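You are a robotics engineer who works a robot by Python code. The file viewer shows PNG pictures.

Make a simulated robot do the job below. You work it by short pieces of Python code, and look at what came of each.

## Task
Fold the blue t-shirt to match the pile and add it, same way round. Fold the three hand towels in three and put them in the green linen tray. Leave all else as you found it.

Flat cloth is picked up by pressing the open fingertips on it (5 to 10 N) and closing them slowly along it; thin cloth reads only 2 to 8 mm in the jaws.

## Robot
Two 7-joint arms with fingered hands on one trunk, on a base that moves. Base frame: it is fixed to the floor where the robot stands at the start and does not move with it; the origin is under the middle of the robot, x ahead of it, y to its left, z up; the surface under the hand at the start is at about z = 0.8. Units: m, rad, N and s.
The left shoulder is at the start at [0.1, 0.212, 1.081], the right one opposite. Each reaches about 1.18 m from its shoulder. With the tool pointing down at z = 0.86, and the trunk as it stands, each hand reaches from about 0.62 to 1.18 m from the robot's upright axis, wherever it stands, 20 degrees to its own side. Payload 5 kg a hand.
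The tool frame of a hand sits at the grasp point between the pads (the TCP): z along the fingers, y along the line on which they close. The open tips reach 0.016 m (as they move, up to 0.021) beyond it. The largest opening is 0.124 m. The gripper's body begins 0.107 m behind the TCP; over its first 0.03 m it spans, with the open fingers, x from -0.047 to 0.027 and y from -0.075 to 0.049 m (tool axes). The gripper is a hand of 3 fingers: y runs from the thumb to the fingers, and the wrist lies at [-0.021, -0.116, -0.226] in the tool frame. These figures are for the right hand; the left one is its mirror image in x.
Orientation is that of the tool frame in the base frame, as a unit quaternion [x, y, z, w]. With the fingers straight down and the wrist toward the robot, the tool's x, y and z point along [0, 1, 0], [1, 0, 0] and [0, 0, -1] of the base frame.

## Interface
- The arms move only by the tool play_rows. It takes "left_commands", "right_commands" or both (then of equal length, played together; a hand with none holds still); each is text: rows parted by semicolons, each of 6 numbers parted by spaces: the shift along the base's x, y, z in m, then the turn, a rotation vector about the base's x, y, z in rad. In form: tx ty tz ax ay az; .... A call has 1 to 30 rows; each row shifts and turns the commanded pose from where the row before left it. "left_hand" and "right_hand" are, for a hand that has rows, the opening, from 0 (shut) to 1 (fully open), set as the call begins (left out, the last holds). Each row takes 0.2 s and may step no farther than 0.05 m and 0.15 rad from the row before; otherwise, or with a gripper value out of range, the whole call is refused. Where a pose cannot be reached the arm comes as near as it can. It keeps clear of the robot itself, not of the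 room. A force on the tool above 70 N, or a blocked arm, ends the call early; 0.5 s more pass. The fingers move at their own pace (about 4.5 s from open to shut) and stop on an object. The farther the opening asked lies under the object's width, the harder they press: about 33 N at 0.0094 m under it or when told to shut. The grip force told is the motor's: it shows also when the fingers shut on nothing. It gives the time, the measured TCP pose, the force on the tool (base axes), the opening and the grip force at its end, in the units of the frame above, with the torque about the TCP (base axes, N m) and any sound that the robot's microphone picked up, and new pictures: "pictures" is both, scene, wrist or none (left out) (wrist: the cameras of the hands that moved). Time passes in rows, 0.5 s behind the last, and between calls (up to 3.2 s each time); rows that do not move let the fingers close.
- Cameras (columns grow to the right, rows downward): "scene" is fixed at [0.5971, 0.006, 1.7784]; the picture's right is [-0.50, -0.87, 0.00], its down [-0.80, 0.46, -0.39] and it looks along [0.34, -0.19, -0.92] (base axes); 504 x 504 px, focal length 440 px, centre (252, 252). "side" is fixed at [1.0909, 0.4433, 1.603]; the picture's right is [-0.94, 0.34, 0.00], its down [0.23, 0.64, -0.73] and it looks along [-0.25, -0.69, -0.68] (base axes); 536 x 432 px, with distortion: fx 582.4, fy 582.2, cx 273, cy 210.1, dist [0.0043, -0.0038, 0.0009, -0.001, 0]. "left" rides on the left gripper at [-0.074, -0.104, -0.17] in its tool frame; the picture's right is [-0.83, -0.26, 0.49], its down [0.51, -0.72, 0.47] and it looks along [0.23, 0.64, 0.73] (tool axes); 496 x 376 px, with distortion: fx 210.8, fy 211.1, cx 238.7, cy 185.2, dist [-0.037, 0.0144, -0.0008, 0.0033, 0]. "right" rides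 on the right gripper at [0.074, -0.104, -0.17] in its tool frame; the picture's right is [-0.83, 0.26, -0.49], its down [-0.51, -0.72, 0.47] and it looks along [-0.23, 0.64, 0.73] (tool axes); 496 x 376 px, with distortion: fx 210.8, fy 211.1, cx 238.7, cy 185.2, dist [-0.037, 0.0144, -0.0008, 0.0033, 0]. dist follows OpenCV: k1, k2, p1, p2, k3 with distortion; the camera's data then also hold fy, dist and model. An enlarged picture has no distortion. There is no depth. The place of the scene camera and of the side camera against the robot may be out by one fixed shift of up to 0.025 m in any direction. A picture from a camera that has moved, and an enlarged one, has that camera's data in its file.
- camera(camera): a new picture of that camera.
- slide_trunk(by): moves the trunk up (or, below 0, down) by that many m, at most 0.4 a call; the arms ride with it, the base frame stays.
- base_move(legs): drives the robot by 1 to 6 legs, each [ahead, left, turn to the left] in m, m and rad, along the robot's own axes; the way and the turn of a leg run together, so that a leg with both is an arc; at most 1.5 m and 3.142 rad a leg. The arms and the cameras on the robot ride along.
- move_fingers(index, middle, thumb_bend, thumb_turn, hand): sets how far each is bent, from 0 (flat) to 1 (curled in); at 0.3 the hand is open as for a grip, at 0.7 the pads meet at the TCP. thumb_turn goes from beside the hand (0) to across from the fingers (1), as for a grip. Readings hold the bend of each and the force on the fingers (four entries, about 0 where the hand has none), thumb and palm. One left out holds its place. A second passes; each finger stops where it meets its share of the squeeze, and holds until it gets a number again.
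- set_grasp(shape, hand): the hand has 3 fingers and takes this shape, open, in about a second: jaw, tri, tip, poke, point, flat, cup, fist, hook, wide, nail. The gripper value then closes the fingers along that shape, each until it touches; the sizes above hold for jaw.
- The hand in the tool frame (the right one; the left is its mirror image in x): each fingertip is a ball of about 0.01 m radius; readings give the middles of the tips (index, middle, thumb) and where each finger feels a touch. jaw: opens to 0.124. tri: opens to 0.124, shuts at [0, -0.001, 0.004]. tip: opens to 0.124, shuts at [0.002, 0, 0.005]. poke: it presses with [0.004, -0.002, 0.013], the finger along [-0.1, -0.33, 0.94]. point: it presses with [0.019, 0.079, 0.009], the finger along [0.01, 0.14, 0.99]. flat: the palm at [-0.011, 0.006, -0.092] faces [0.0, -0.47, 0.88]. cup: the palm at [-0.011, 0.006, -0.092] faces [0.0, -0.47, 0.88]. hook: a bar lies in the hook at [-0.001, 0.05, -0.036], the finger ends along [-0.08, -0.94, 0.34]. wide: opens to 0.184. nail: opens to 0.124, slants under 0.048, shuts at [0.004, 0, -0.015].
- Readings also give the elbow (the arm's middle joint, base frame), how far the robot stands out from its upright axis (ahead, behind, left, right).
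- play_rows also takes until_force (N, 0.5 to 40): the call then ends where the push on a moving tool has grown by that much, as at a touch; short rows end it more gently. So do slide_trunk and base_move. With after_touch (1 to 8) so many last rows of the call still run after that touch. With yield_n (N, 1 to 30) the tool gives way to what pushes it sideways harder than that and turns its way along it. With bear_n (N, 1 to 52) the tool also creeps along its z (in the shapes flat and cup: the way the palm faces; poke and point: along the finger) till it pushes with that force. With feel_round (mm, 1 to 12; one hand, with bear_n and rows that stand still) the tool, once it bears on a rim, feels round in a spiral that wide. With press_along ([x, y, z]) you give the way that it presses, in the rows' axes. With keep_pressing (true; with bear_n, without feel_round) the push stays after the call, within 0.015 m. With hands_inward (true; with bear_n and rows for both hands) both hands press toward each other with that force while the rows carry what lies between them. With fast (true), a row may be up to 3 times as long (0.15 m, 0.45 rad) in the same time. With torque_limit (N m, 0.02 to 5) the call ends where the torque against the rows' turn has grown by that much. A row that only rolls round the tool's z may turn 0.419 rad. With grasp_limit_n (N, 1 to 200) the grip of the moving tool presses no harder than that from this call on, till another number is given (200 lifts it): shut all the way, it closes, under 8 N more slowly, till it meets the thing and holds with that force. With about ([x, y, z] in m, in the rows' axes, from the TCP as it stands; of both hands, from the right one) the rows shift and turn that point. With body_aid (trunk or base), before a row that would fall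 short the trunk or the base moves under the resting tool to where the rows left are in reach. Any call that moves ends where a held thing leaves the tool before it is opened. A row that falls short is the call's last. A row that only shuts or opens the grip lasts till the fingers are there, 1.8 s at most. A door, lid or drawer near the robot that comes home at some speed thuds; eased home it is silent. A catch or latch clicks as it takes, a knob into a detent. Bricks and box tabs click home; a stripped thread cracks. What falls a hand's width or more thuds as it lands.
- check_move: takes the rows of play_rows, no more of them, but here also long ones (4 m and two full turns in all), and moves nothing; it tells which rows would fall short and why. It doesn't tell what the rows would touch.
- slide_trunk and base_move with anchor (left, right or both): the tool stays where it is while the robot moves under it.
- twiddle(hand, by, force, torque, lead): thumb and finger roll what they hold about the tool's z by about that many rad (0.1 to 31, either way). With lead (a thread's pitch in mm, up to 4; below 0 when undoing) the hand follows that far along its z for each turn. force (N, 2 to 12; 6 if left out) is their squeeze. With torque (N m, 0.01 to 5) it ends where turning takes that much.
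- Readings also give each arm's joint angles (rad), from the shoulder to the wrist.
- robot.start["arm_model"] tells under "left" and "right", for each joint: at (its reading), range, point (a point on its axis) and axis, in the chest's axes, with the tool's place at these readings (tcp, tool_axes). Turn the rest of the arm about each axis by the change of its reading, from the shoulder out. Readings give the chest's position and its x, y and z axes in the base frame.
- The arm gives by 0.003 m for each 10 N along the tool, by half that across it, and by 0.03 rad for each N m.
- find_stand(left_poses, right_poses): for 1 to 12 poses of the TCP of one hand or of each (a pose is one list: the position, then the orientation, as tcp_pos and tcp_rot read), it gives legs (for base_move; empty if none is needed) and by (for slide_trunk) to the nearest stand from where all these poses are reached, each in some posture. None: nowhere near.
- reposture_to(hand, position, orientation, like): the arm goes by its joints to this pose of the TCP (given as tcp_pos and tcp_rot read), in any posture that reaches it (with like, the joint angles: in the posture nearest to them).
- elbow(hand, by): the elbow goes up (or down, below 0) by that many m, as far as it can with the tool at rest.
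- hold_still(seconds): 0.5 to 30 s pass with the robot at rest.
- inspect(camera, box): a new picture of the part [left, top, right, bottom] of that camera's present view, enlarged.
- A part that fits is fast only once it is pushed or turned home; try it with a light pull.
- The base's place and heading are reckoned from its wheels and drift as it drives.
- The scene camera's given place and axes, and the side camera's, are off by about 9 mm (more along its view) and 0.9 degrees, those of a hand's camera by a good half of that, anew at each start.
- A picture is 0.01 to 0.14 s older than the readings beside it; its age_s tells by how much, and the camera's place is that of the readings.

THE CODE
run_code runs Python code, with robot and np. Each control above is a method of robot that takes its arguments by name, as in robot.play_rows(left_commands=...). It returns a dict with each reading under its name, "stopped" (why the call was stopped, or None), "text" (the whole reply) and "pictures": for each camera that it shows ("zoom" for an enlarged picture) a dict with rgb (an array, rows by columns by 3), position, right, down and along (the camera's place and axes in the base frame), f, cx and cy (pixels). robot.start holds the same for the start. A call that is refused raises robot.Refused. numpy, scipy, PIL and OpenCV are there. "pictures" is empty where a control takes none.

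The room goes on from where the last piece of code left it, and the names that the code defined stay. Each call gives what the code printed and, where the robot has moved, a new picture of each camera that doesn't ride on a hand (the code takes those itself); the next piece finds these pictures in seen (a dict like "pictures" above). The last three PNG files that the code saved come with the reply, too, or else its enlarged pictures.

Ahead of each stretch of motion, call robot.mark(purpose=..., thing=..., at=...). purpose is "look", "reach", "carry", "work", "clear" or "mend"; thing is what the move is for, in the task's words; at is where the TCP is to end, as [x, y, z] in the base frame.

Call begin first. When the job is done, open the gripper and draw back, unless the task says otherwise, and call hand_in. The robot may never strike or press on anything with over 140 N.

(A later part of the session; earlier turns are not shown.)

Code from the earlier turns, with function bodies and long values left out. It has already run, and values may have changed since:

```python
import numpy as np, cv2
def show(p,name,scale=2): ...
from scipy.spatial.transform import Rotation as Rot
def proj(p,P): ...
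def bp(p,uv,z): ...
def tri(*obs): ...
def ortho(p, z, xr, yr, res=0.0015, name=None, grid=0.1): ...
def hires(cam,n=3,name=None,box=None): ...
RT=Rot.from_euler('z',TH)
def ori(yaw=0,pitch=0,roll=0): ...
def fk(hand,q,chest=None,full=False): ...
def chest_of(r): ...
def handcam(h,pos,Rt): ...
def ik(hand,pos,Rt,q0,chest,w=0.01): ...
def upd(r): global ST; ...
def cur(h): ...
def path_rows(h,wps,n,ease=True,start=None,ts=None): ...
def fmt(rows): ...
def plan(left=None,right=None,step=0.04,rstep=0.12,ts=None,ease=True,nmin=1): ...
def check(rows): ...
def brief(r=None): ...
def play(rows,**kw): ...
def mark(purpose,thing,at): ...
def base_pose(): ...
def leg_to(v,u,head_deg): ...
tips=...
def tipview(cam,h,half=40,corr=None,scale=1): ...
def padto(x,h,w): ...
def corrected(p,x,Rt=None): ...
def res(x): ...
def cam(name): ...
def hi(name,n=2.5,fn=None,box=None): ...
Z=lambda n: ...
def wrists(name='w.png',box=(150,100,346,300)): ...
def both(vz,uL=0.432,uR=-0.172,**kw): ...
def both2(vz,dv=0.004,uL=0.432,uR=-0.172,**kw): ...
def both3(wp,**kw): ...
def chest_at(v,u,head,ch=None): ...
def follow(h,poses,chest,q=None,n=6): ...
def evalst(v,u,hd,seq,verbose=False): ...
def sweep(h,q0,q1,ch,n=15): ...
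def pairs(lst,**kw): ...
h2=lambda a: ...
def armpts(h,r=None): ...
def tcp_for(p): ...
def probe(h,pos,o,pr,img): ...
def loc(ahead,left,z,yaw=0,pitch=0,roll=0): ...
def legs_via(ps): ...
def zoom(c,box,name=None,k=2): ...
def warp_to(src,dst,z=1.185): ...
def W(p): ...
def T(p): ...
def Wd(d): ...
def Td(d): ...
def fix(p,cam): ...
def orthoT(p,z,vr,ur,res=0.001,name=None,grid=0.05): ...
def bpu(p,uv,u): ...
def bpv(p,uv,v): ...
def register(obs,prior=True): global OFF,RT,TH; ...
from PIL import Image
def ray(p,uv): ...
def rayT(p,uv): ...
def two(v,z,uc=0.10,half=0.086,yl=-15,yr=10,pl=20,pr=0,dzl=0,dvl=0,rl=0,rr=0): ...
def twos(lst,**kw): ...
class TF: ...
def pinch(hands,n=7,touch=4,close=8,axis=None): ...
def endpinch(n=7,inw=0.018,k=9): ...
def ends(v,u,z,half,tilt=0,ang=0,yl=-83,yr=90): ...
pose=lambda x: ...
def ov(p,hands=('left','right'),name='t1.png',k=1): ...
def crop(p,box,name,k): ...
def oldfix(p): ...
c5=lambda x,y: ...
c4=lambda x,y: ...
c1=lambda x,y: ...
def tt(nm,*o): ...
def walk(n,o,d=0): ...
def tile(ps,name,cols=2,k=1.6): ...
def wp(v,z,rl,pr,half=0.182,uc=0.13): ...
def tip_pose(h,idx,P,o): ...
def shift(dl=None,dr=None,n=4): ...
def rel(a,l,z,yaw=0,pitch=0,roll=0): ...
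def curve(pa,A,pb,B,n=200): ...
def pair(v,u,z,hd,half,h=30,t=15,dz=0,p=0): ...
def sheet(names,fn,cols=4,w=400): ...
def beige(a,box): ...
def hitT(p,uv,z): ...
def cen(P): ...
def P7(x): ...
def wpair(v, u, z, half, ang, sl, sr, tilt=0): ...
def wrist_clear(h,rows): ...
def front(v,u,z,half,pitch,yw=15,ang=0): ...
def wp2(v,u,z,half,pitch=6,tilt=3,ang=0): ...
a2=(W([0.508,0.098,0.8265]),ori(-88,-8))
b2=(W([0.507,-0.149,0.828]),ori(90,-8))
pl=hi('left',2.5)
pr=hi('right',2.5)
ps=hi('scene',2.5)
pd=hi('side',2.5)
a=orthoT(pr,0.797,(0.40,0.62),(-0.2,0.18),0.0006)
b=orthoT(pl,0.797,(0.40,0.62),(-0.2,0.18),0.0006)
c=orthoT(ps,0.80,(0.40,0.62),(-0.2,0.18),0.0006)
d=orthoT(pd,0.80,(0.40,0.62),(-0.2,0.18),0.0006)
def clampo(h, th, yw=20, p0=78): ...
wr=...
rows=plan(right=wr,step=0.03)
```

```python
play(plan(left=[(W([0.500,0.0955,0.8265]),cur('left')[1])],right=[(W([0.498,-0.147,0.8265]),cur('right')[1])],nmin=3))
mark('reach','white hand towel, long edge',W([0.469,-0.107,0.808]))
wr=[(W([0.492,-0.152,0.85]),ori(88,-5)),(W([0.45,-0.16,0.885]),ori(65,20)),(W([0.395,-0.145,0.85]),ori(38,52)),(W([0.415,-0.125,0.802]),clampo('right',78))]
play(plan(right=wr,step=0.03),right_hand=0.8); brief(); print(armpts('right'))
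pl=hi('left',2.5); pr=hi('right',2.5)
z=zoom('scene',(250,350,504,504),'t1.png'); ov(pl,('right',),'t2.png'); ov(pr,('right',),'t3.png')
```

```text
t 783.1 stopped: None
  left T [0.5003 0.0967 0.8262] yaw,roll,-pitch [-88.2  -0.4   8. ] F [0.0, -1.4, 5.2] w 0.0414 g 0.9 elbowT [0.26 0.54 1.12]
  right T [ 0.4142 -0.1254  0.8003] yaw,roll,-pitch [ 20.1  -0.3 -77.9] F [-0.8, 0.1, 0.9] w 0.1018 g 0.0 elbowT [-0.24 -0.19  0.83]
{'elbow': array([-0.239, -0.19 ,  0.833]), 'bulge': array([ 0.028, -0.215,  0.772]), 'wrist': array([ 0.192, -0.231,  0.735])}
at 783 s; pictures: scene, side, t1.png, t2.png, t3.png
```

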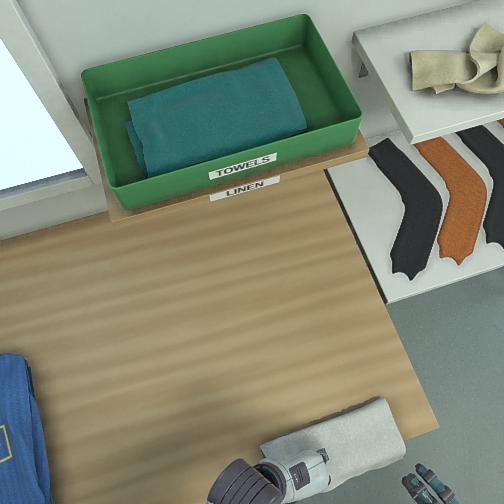

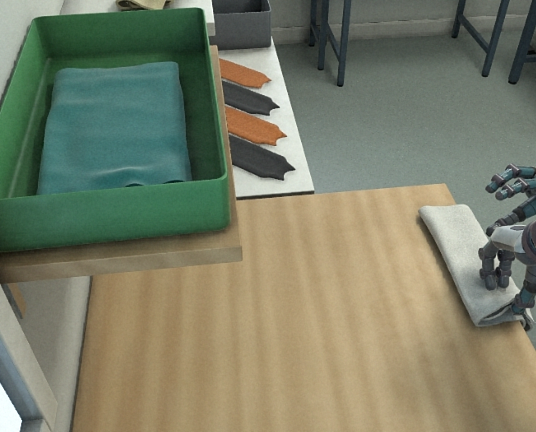

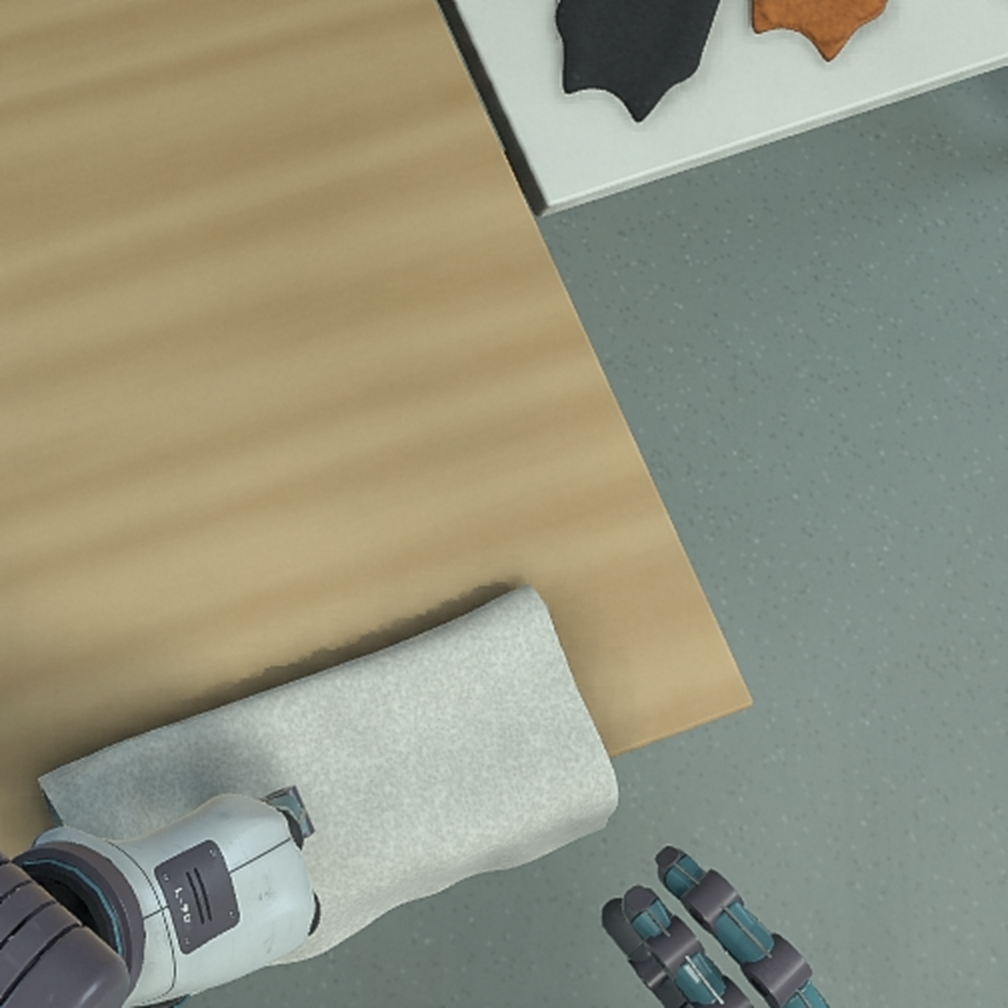

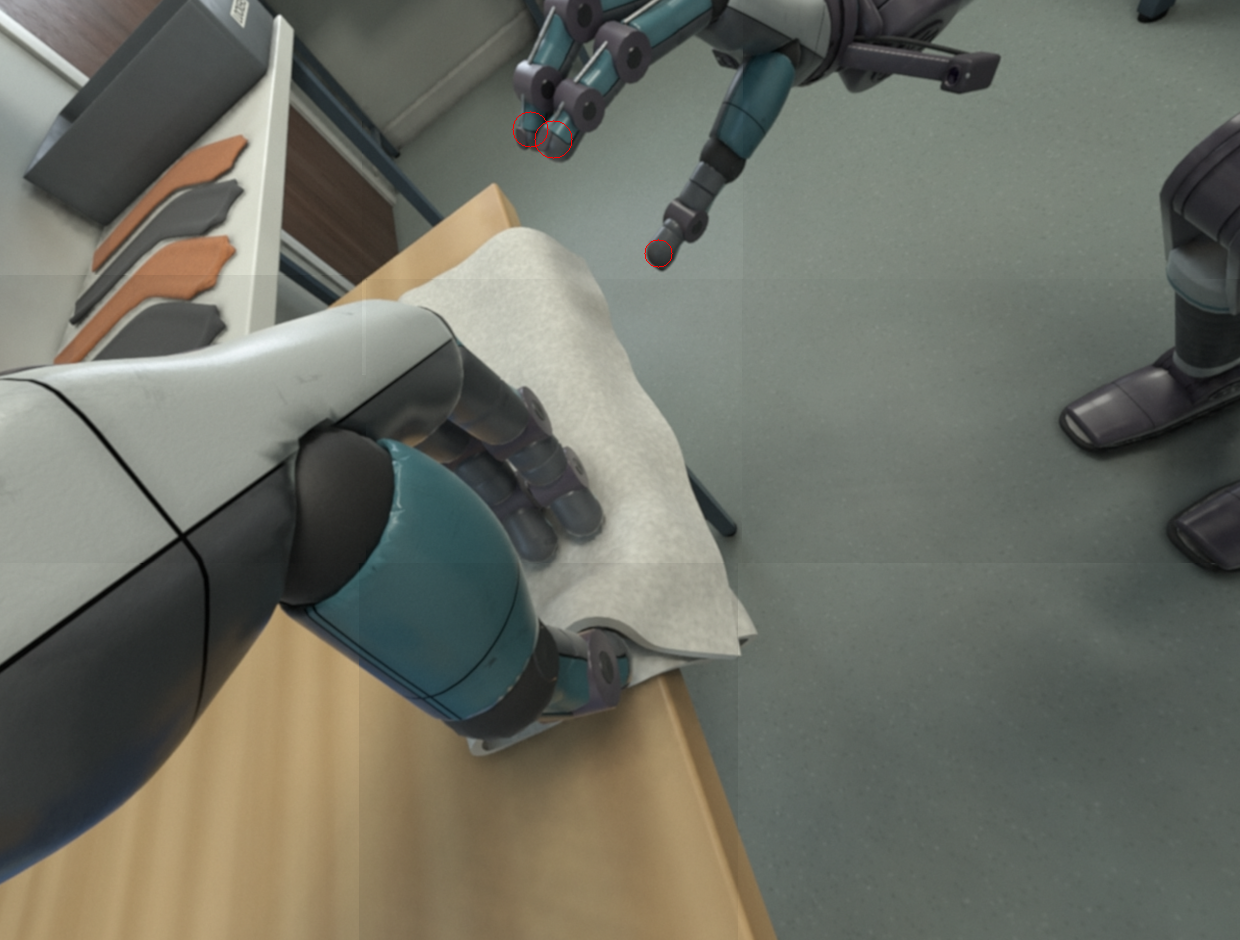

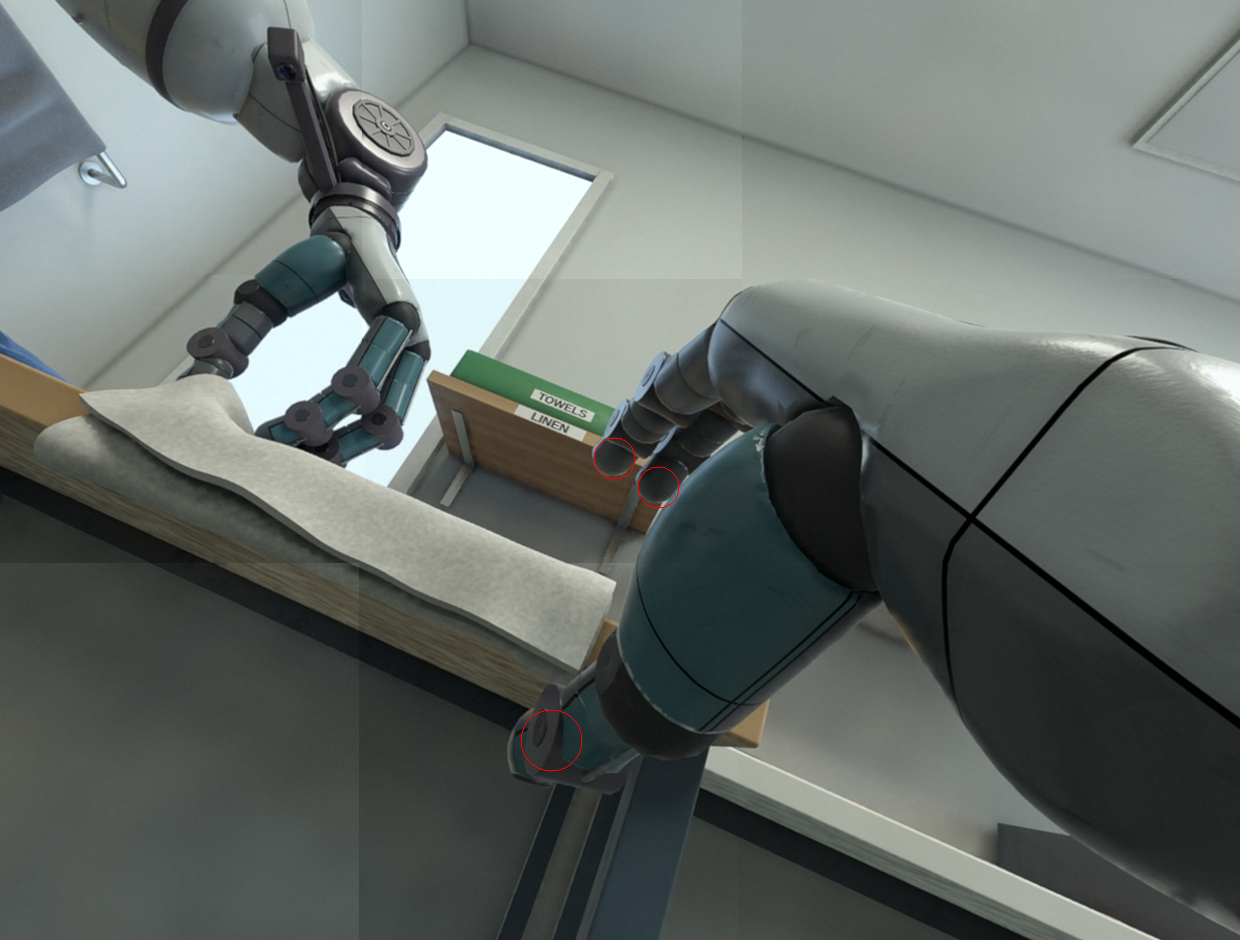

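```python
def hitV(p,uv,v):
    o,d=rayT(p,uv); return (o+d*(v-o[0])/d[0]).round(4)
for nm,uv,v in [('flap corner',(582,669),0.455),('loop bottom',(540,660),0.468),('loop bottom',(400,595),0.468),('loop bottom L',(60,475),0.465),('flap L',(80,395),0.447),('table bottom',(500,697),0.483),('table top',(610,622),0.483)]: print(nm,hitV(pr,uv,v))
print(T(tips('right')).round(4))
z=zoom('right',(140,210,260,300),'t1.png')
```

```text
flap corner [ 0.455  -0.1323  0.7707]
loop bottom [ 0.468  -0.1138  0.7688]
loop bottom [ 0.468  -0.0422  0.7702]
loop bottom L [0.465  0.129  0.7579]
flap L [0.447  0.1352 0.7918]
table bottom [ 0.483  -0.1029  0.7491]
table top [ 0.483  -0.1382  0.8005]
[[ 0.4273 -0.1103  0.8576]
 [ 0.4359 -0.1342  0.8567]
 [ 0.4056 -0.1292  0.7401]]
at 783 s; pictures: t1.png
```

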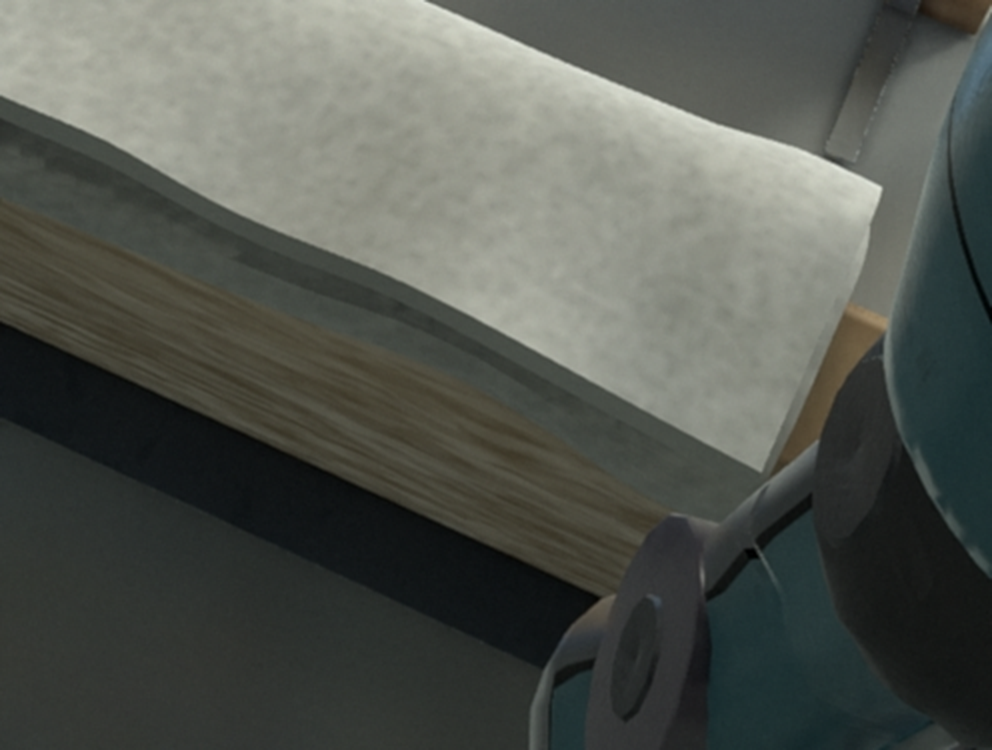

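```python
oR=clampo('right',78)
play(plan(right=[(W([0.445,-0.112,0.792]),oR),(W([0.474,-0.100,0.792]),oR)],step=0.012),right_hand=0.58); brief()
print(T(tips('right')).round(4))
pr=hi('right',2.5); ov(pr,('right',),'t1.png'); z=zoom('side',(400,160,536,270),'t2.png'); z=zoom('right',(150,190,270,310),'t3.png')
```

```text
t 785.1 stopped: None
  left T [0.5003 0.0966 0.8261] yaw,roll,-pitch [-88.2  -0.4   8. ] F [-0.3, -0.8, 5.1] w 0.0403 g 0.1 elbowT [0.26 0.54 1.12]
  right T [ 0.4741 -0.1006  0.7922] yaw,roll,-pitch [ 20.1   0.1 -78.3] F [-0.9, 0.3, 1.0] w 0.0741 g 0.0 elbowT [-0.18 -0.19  0.82]
[[ 0.4845 -0.0879  0.8359]
 [ 0.4934 -0.11    0.836 ]
 [ 0.4688 -0.1027  0.7457]]
at 785 s; pictures: scene, side, t1.png, t2.png, t3.png
```

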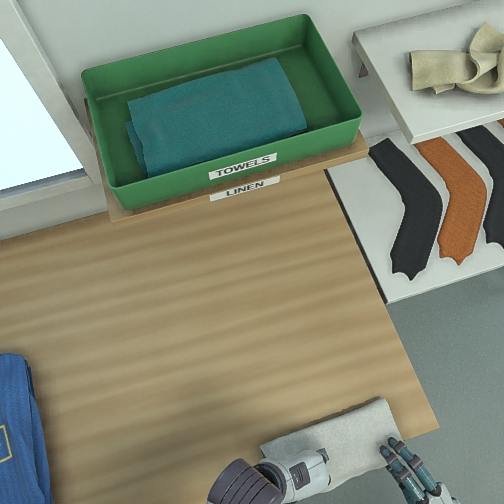

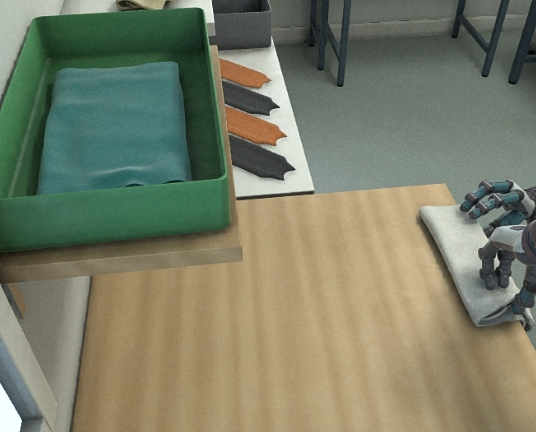

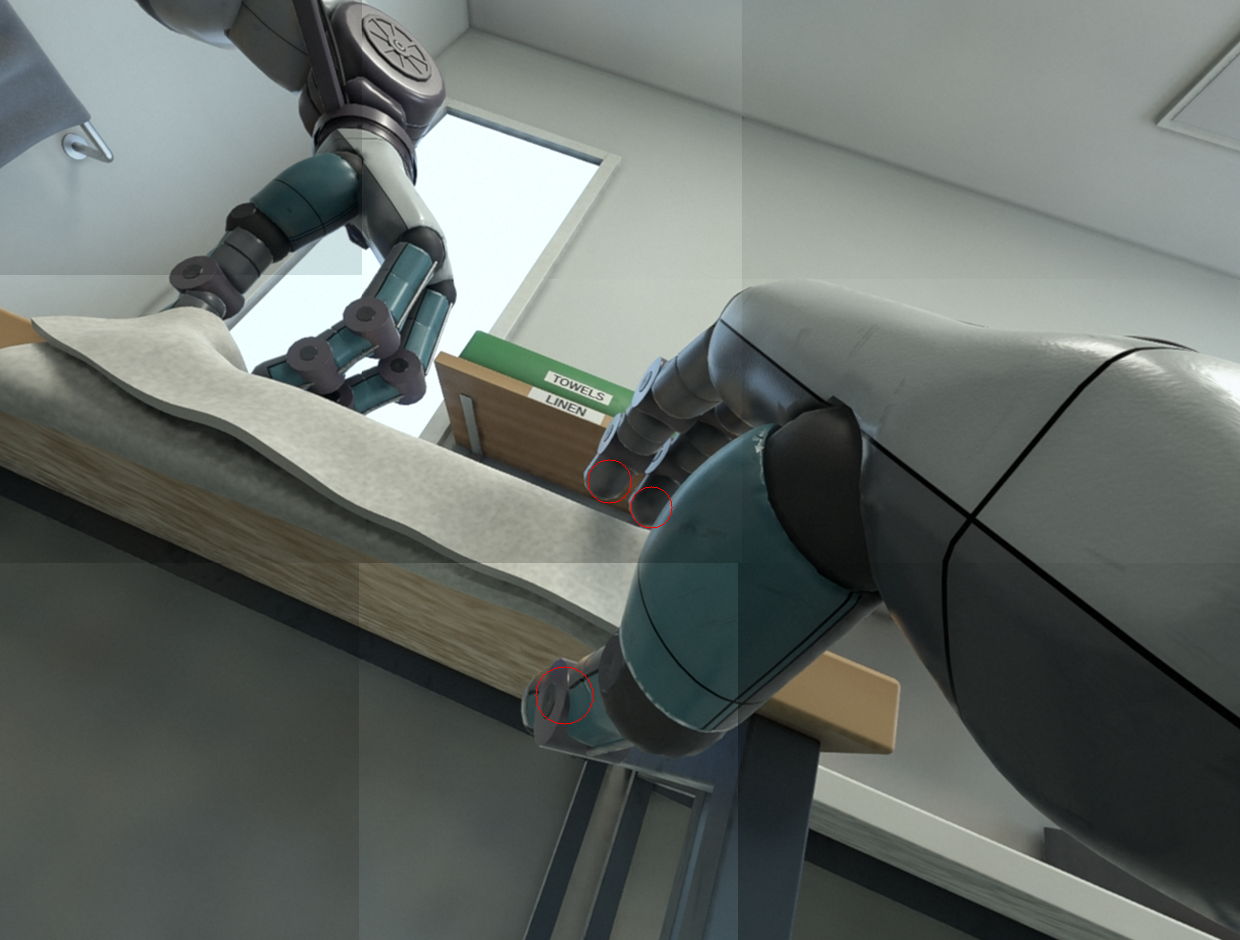

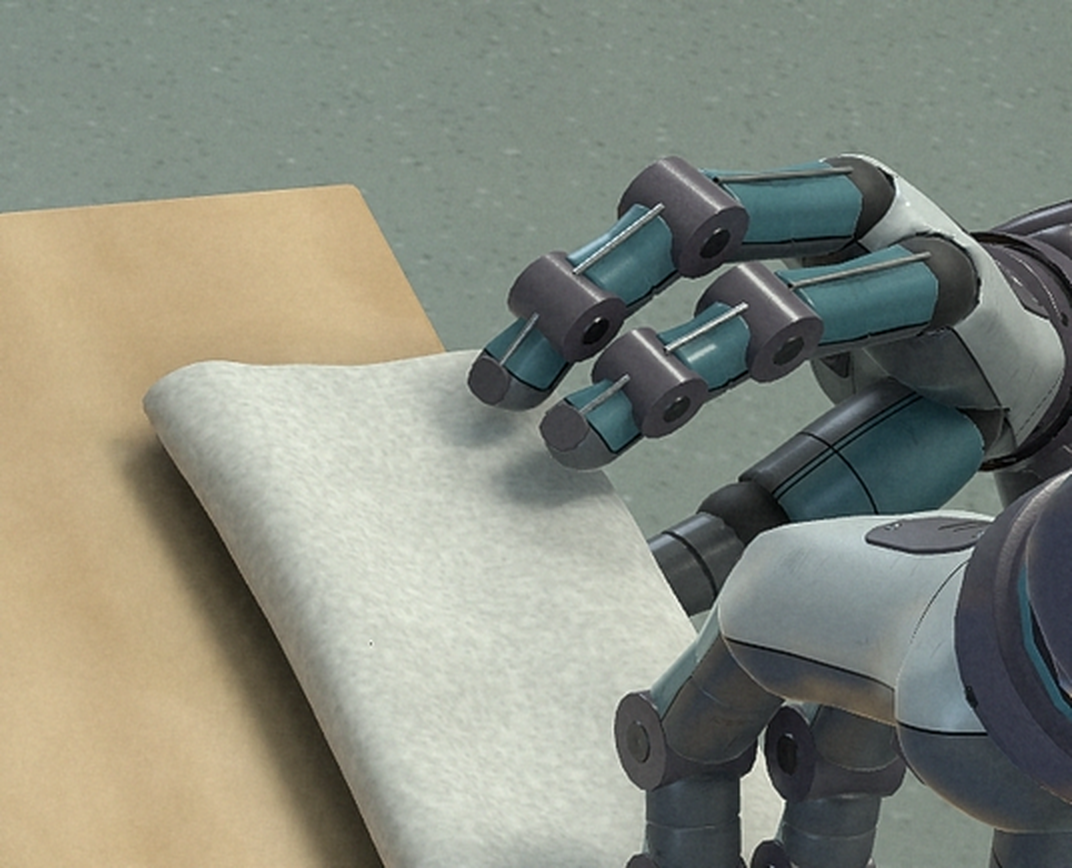

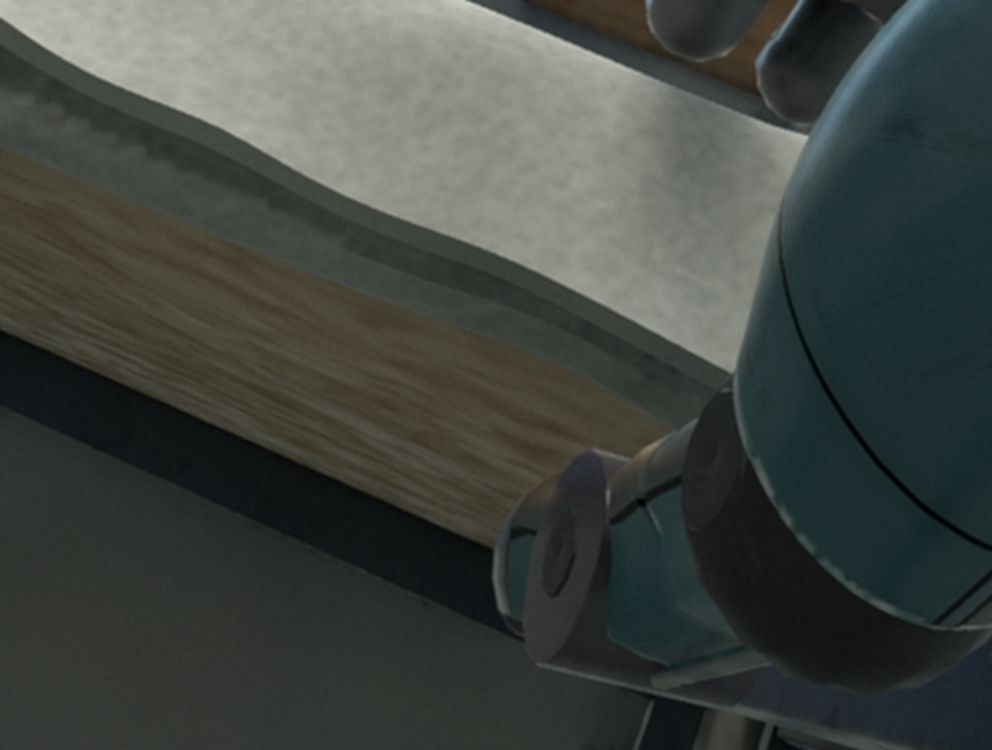

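```python
wps=[(W([v+0.005,-0.101,z+0.0465]),oR) for v,z in [(0.469,0.758),(0.462,0.772),(0.453,0.785),(0.459,0.789),(0.468,0.788)]]
play(plan(right=wps,step=0.007)); brief()
print(T(tips('right')).round(4))
pr=hi('right',2.5); ov(pr,('right',),'t1.png'); z=zoom('side',(400,160,536,270),'t2.png'); z=zoom('left',(170,50,310,190),'t3.png')
```

```text
t 788.0 stopped: None
  left T [0.5003 0.0966 0.8261] yaw,roll,-pitch [-88.2  -0.4   8. ] F [-0.4, -1.4, 5.0] w 0.0403 g 0.3 elbowT [0.26 0.54 1.12]
  right T [ 0.4723 -0.1008  0.8347] yaw,roll,-pitch [ 19.9   0.  -77.9] F [-1.0, 0.3, 0.8] w 0.0741 g 0.1 elbowT [-0.19 -0.2   0.82]
[[ 0.483  -0.0879  0.8783]
 [ 0.4918 -0.11    0.8784]
 [ 0.4667 -0.103   0.7882]]
at 788 s; pictures: scene, side, t1.png, t2.png, t3.png
```

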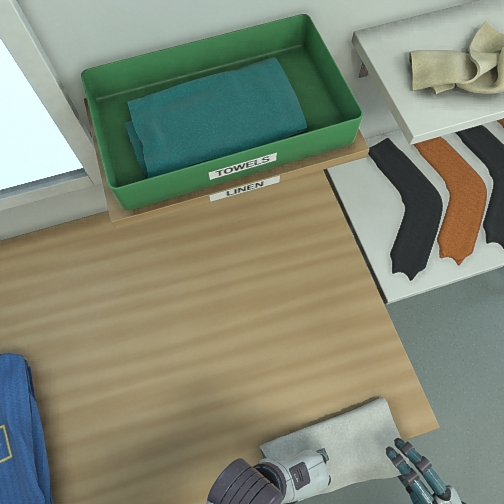

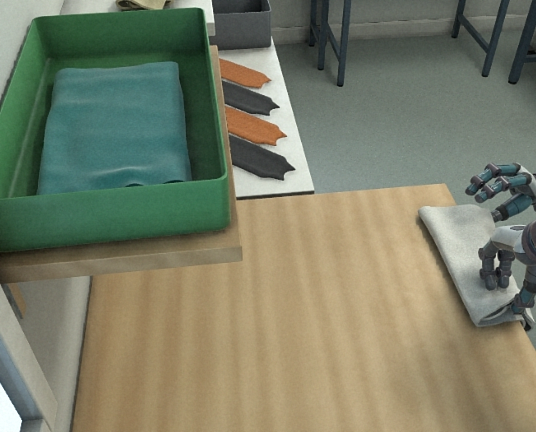

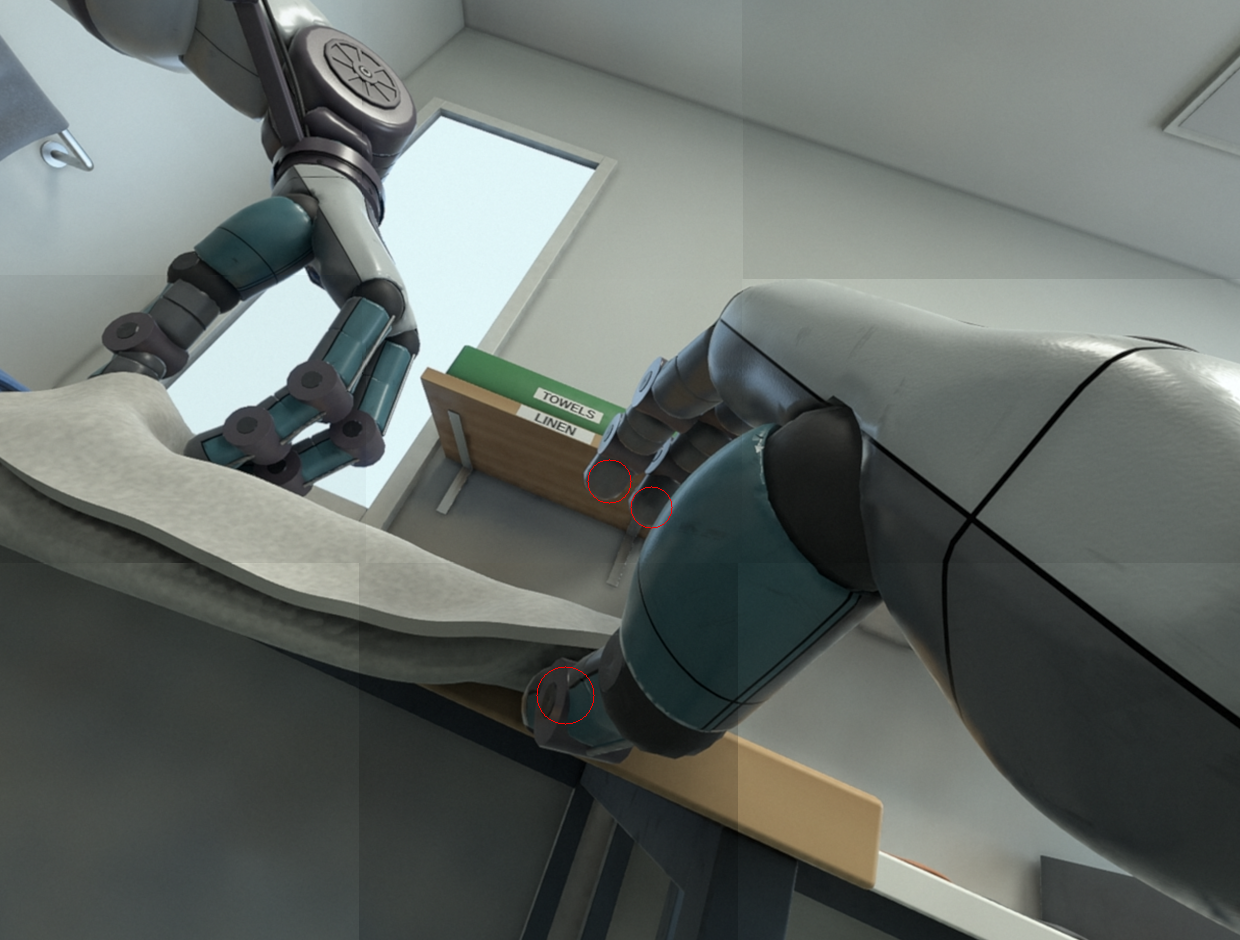

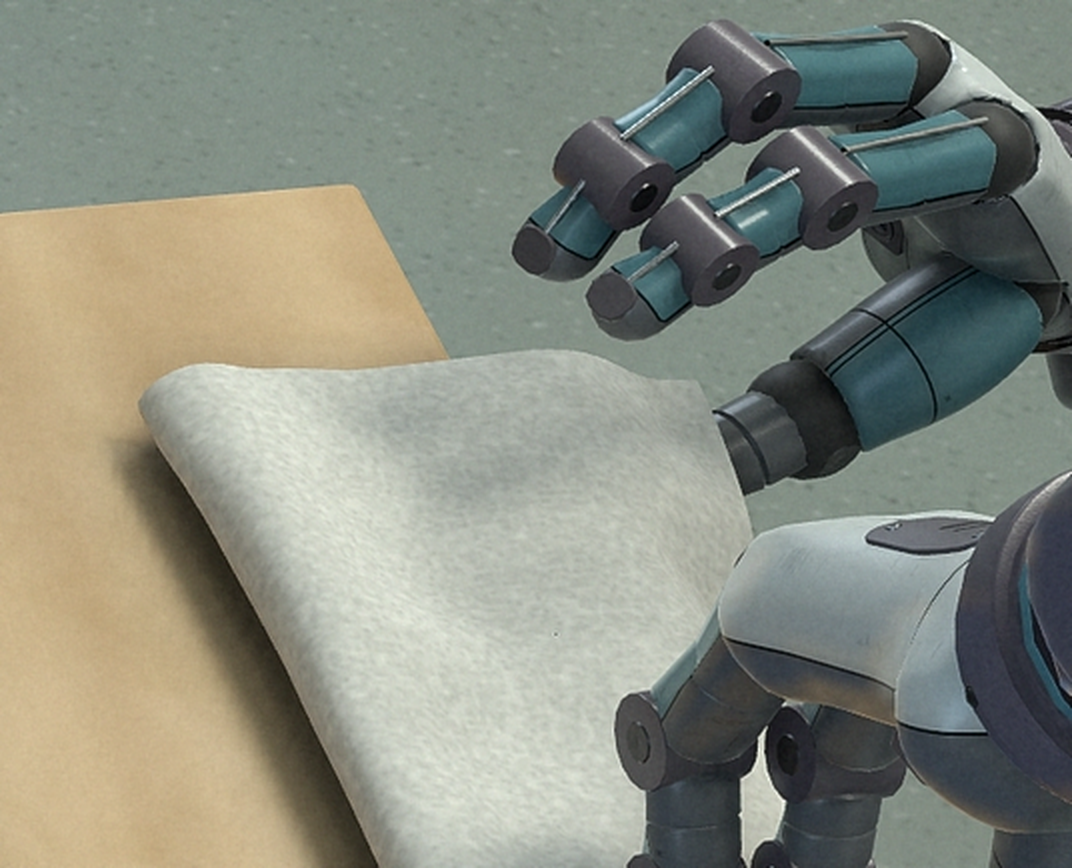

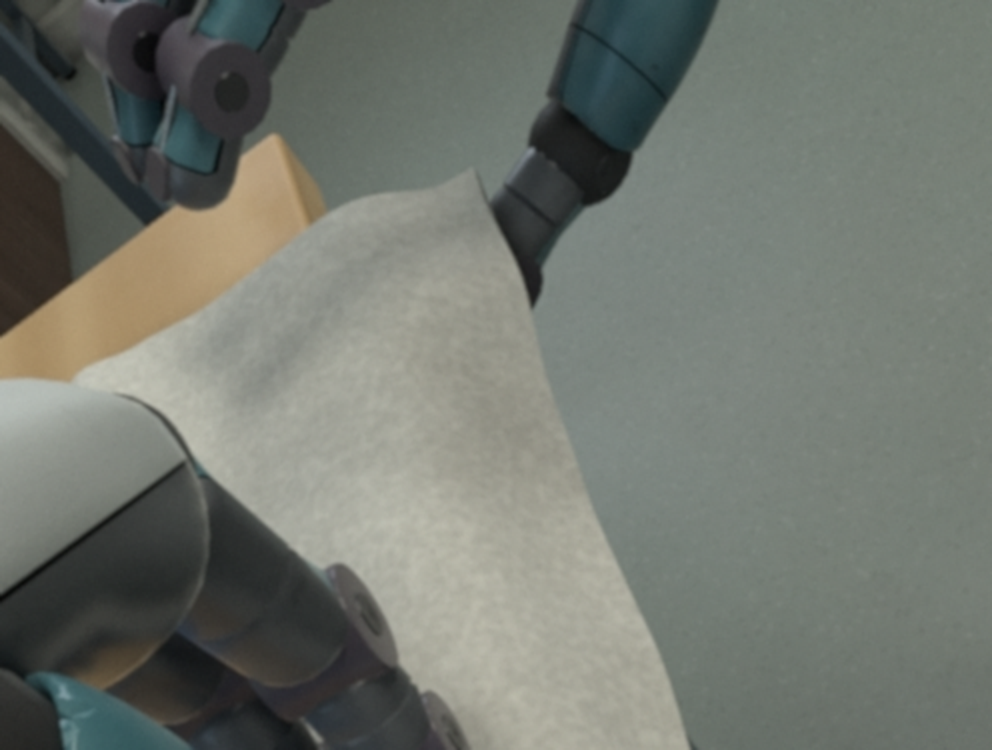

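```python
rows=plan(right=[(W([0.468,-0.101,0.810]),oR)],nmin=12,ease=False)
rows={'right':np.vstack([rows['right'],Z(3)])}
mark('work','white hand towel, long edge',W([0.468,-0.101,0.81]))
play(rows,right_hand=0); brief()
pr=hi('right',2.5); ov(pr,('right',),'t1.png'); z=zoom('side',(400,160,536,270),'t2.png'); z=zoom('left',(170,50,310,190),'t3.png')
```

```text
t 791.4 stopped: None
  left T [0.5001 0.0965 0.8263] yaw,roll,-pitch [-88.1  -0.2   8.1] F [0.1, -0.8, 4.9] w 0.0403 g 0.6 elbowT [0.26 0.54 1.12]
  right T [ 0.4684 -0.1013  0.8118] yaw,roll,-pitch [ 19.9  -0.1 -78.2] F [-1.7, -0.8, 6.7] w 0.0 g 32.8 elbowT [-0.19 -0.19  0.82]
at 791 s; pictures: scene, side, t1.png, t2.png, t3.png
```

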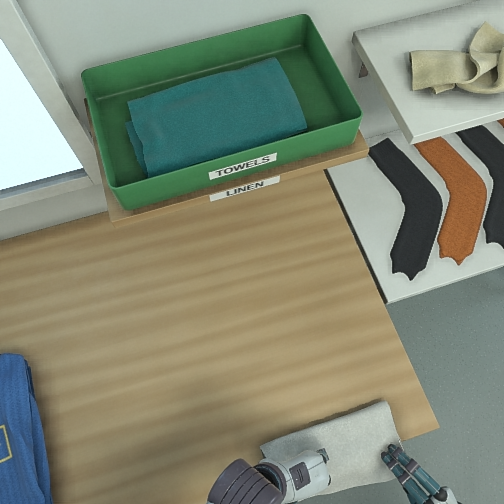

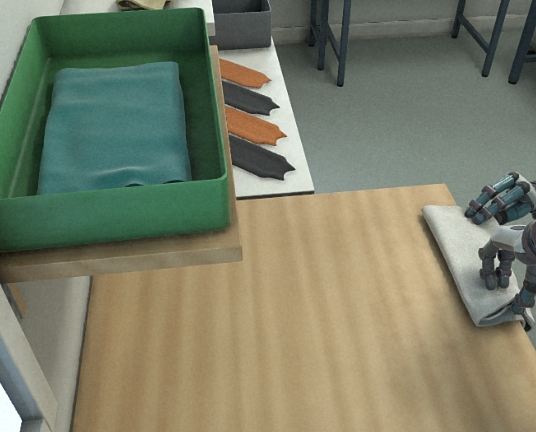

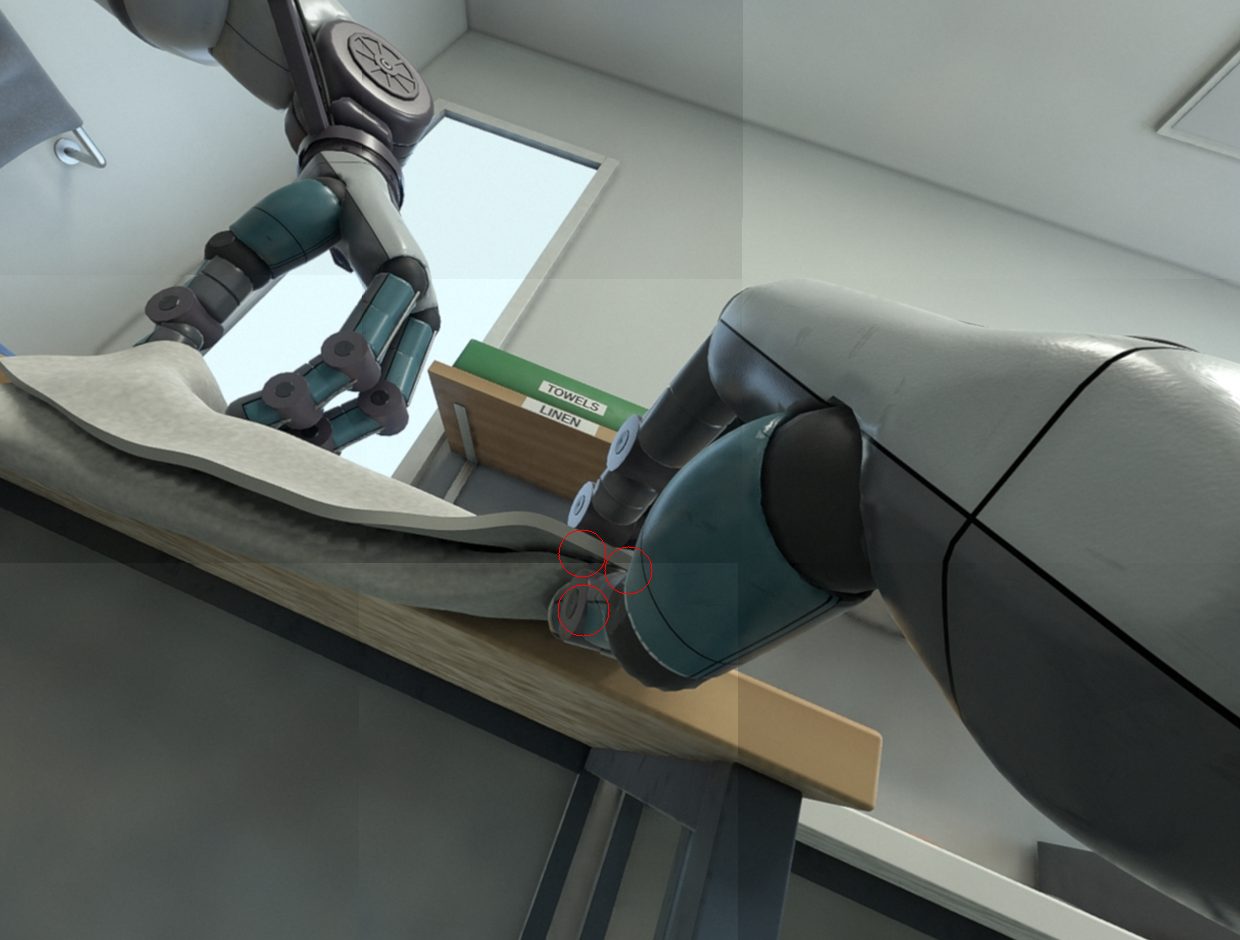

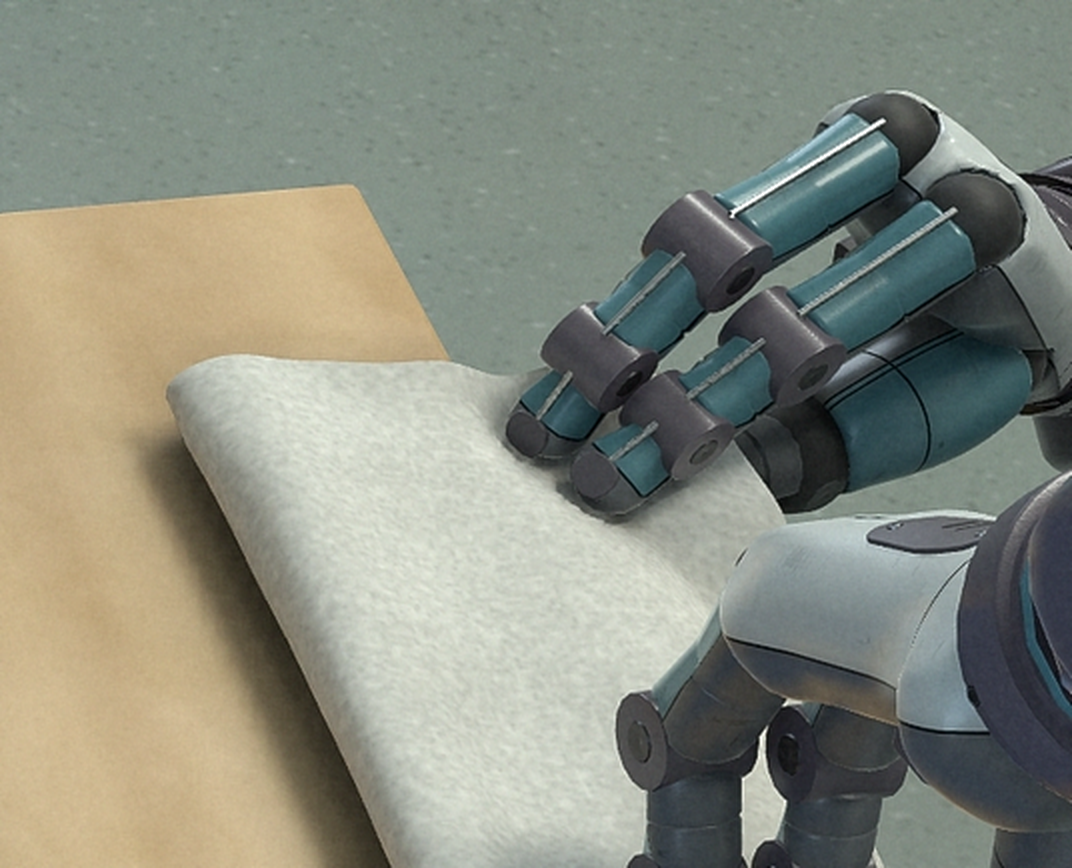

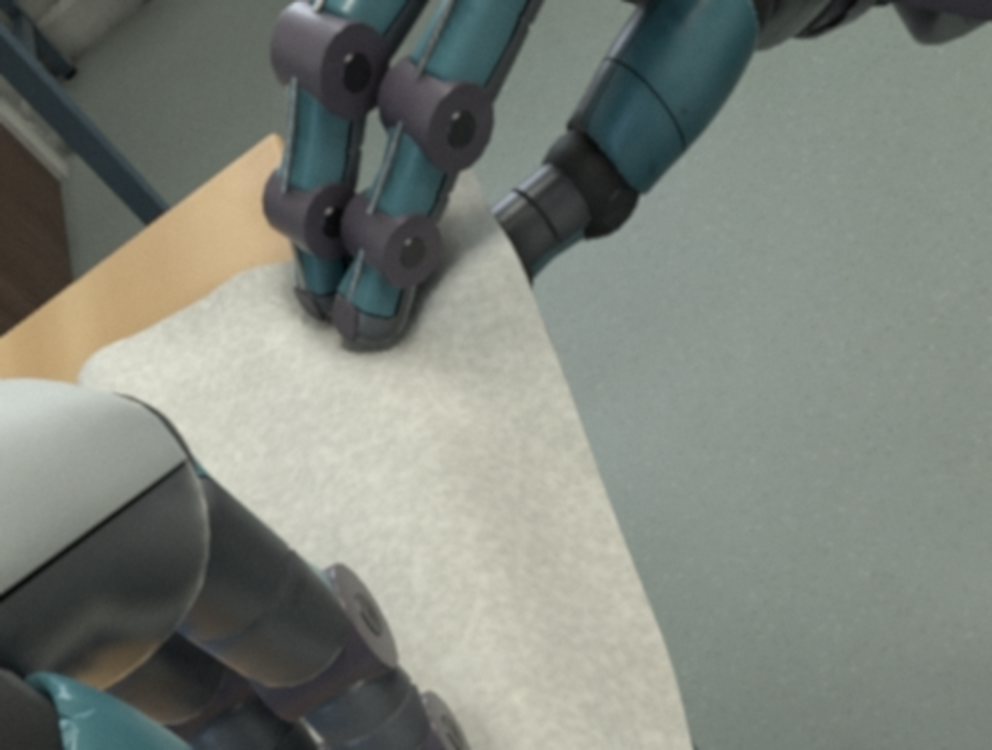

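```python
oL=clampo('left',78)
wl=[(W([0.500,0.106,0.832]),ori(-88,-6)),(W([0.498,0.132,0.842]),ori(-88,-4)),(W([0.45,0.15,0.885]),ori(-65,20)),(W([0.395,0.135,0.85]),ori(-38,52)),(W([0.415,0.112,0.792]),oL)]
rows=plan(left=wl,step=0.028)
n=len(rows['left']); Rr=Z(n).copy(); Rr[:3,:3]=Wd(np.array([0,0,0.010]))/3; rows['right']=Rr
print(check(rows))
mark('reach','white hand towel, long edge',W([0.468,0.09,0.82]))
play(rows,left_hand=0.58); brief(); print(armpts('left'))
pl=hi('left',2.5)
z=zoom('scene',(230,350,484,504),'t1.png'); ov(pl,('left',),'t2.png'); z=zoom('side',(400,180,536,350),'t3.png')
```

```text
every row is in reach
left fingertips at the last pose, as now bent (base frame): [[0.495, -0.022, 0.819], [0.508, -0.003, 0.82], [0.489, -0.008, 0.76]]
right fingertips at the last pose, as now bent (base frame): [[0.494, -0.218, 0.825], [0.496, -0.239, 0.827], [0.488, -0.227, 0.804]]
t 796.2 stopped: None
  left T [0.415  0.1124 0.7909] yaw,roll,-pitch [-20.   -0.2 -77.7] F [0.5, 0.7, 1.0] w 0.0699 g 0.2 elbowT [-0.22  0.33  0.84]
  right T [ 0.4693 -0.0998  0.8193] yaw,roll,-pitch [ 19.9   0.  -77.9] F [-1.7, 0.5, 1.1] w 0.0 g 32.9 elbowT [-0.19 -0.2   0.82]
{'elbow': array([-0.22 ,  0.333,  0.839]), 'bulge': array([0.036, 0.261, 0.769]), 'wrist': array([0.192, 0.216, 0.726])}
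at 796 s; pictures: scene, side, t1.png, t2.png, t3.png
```

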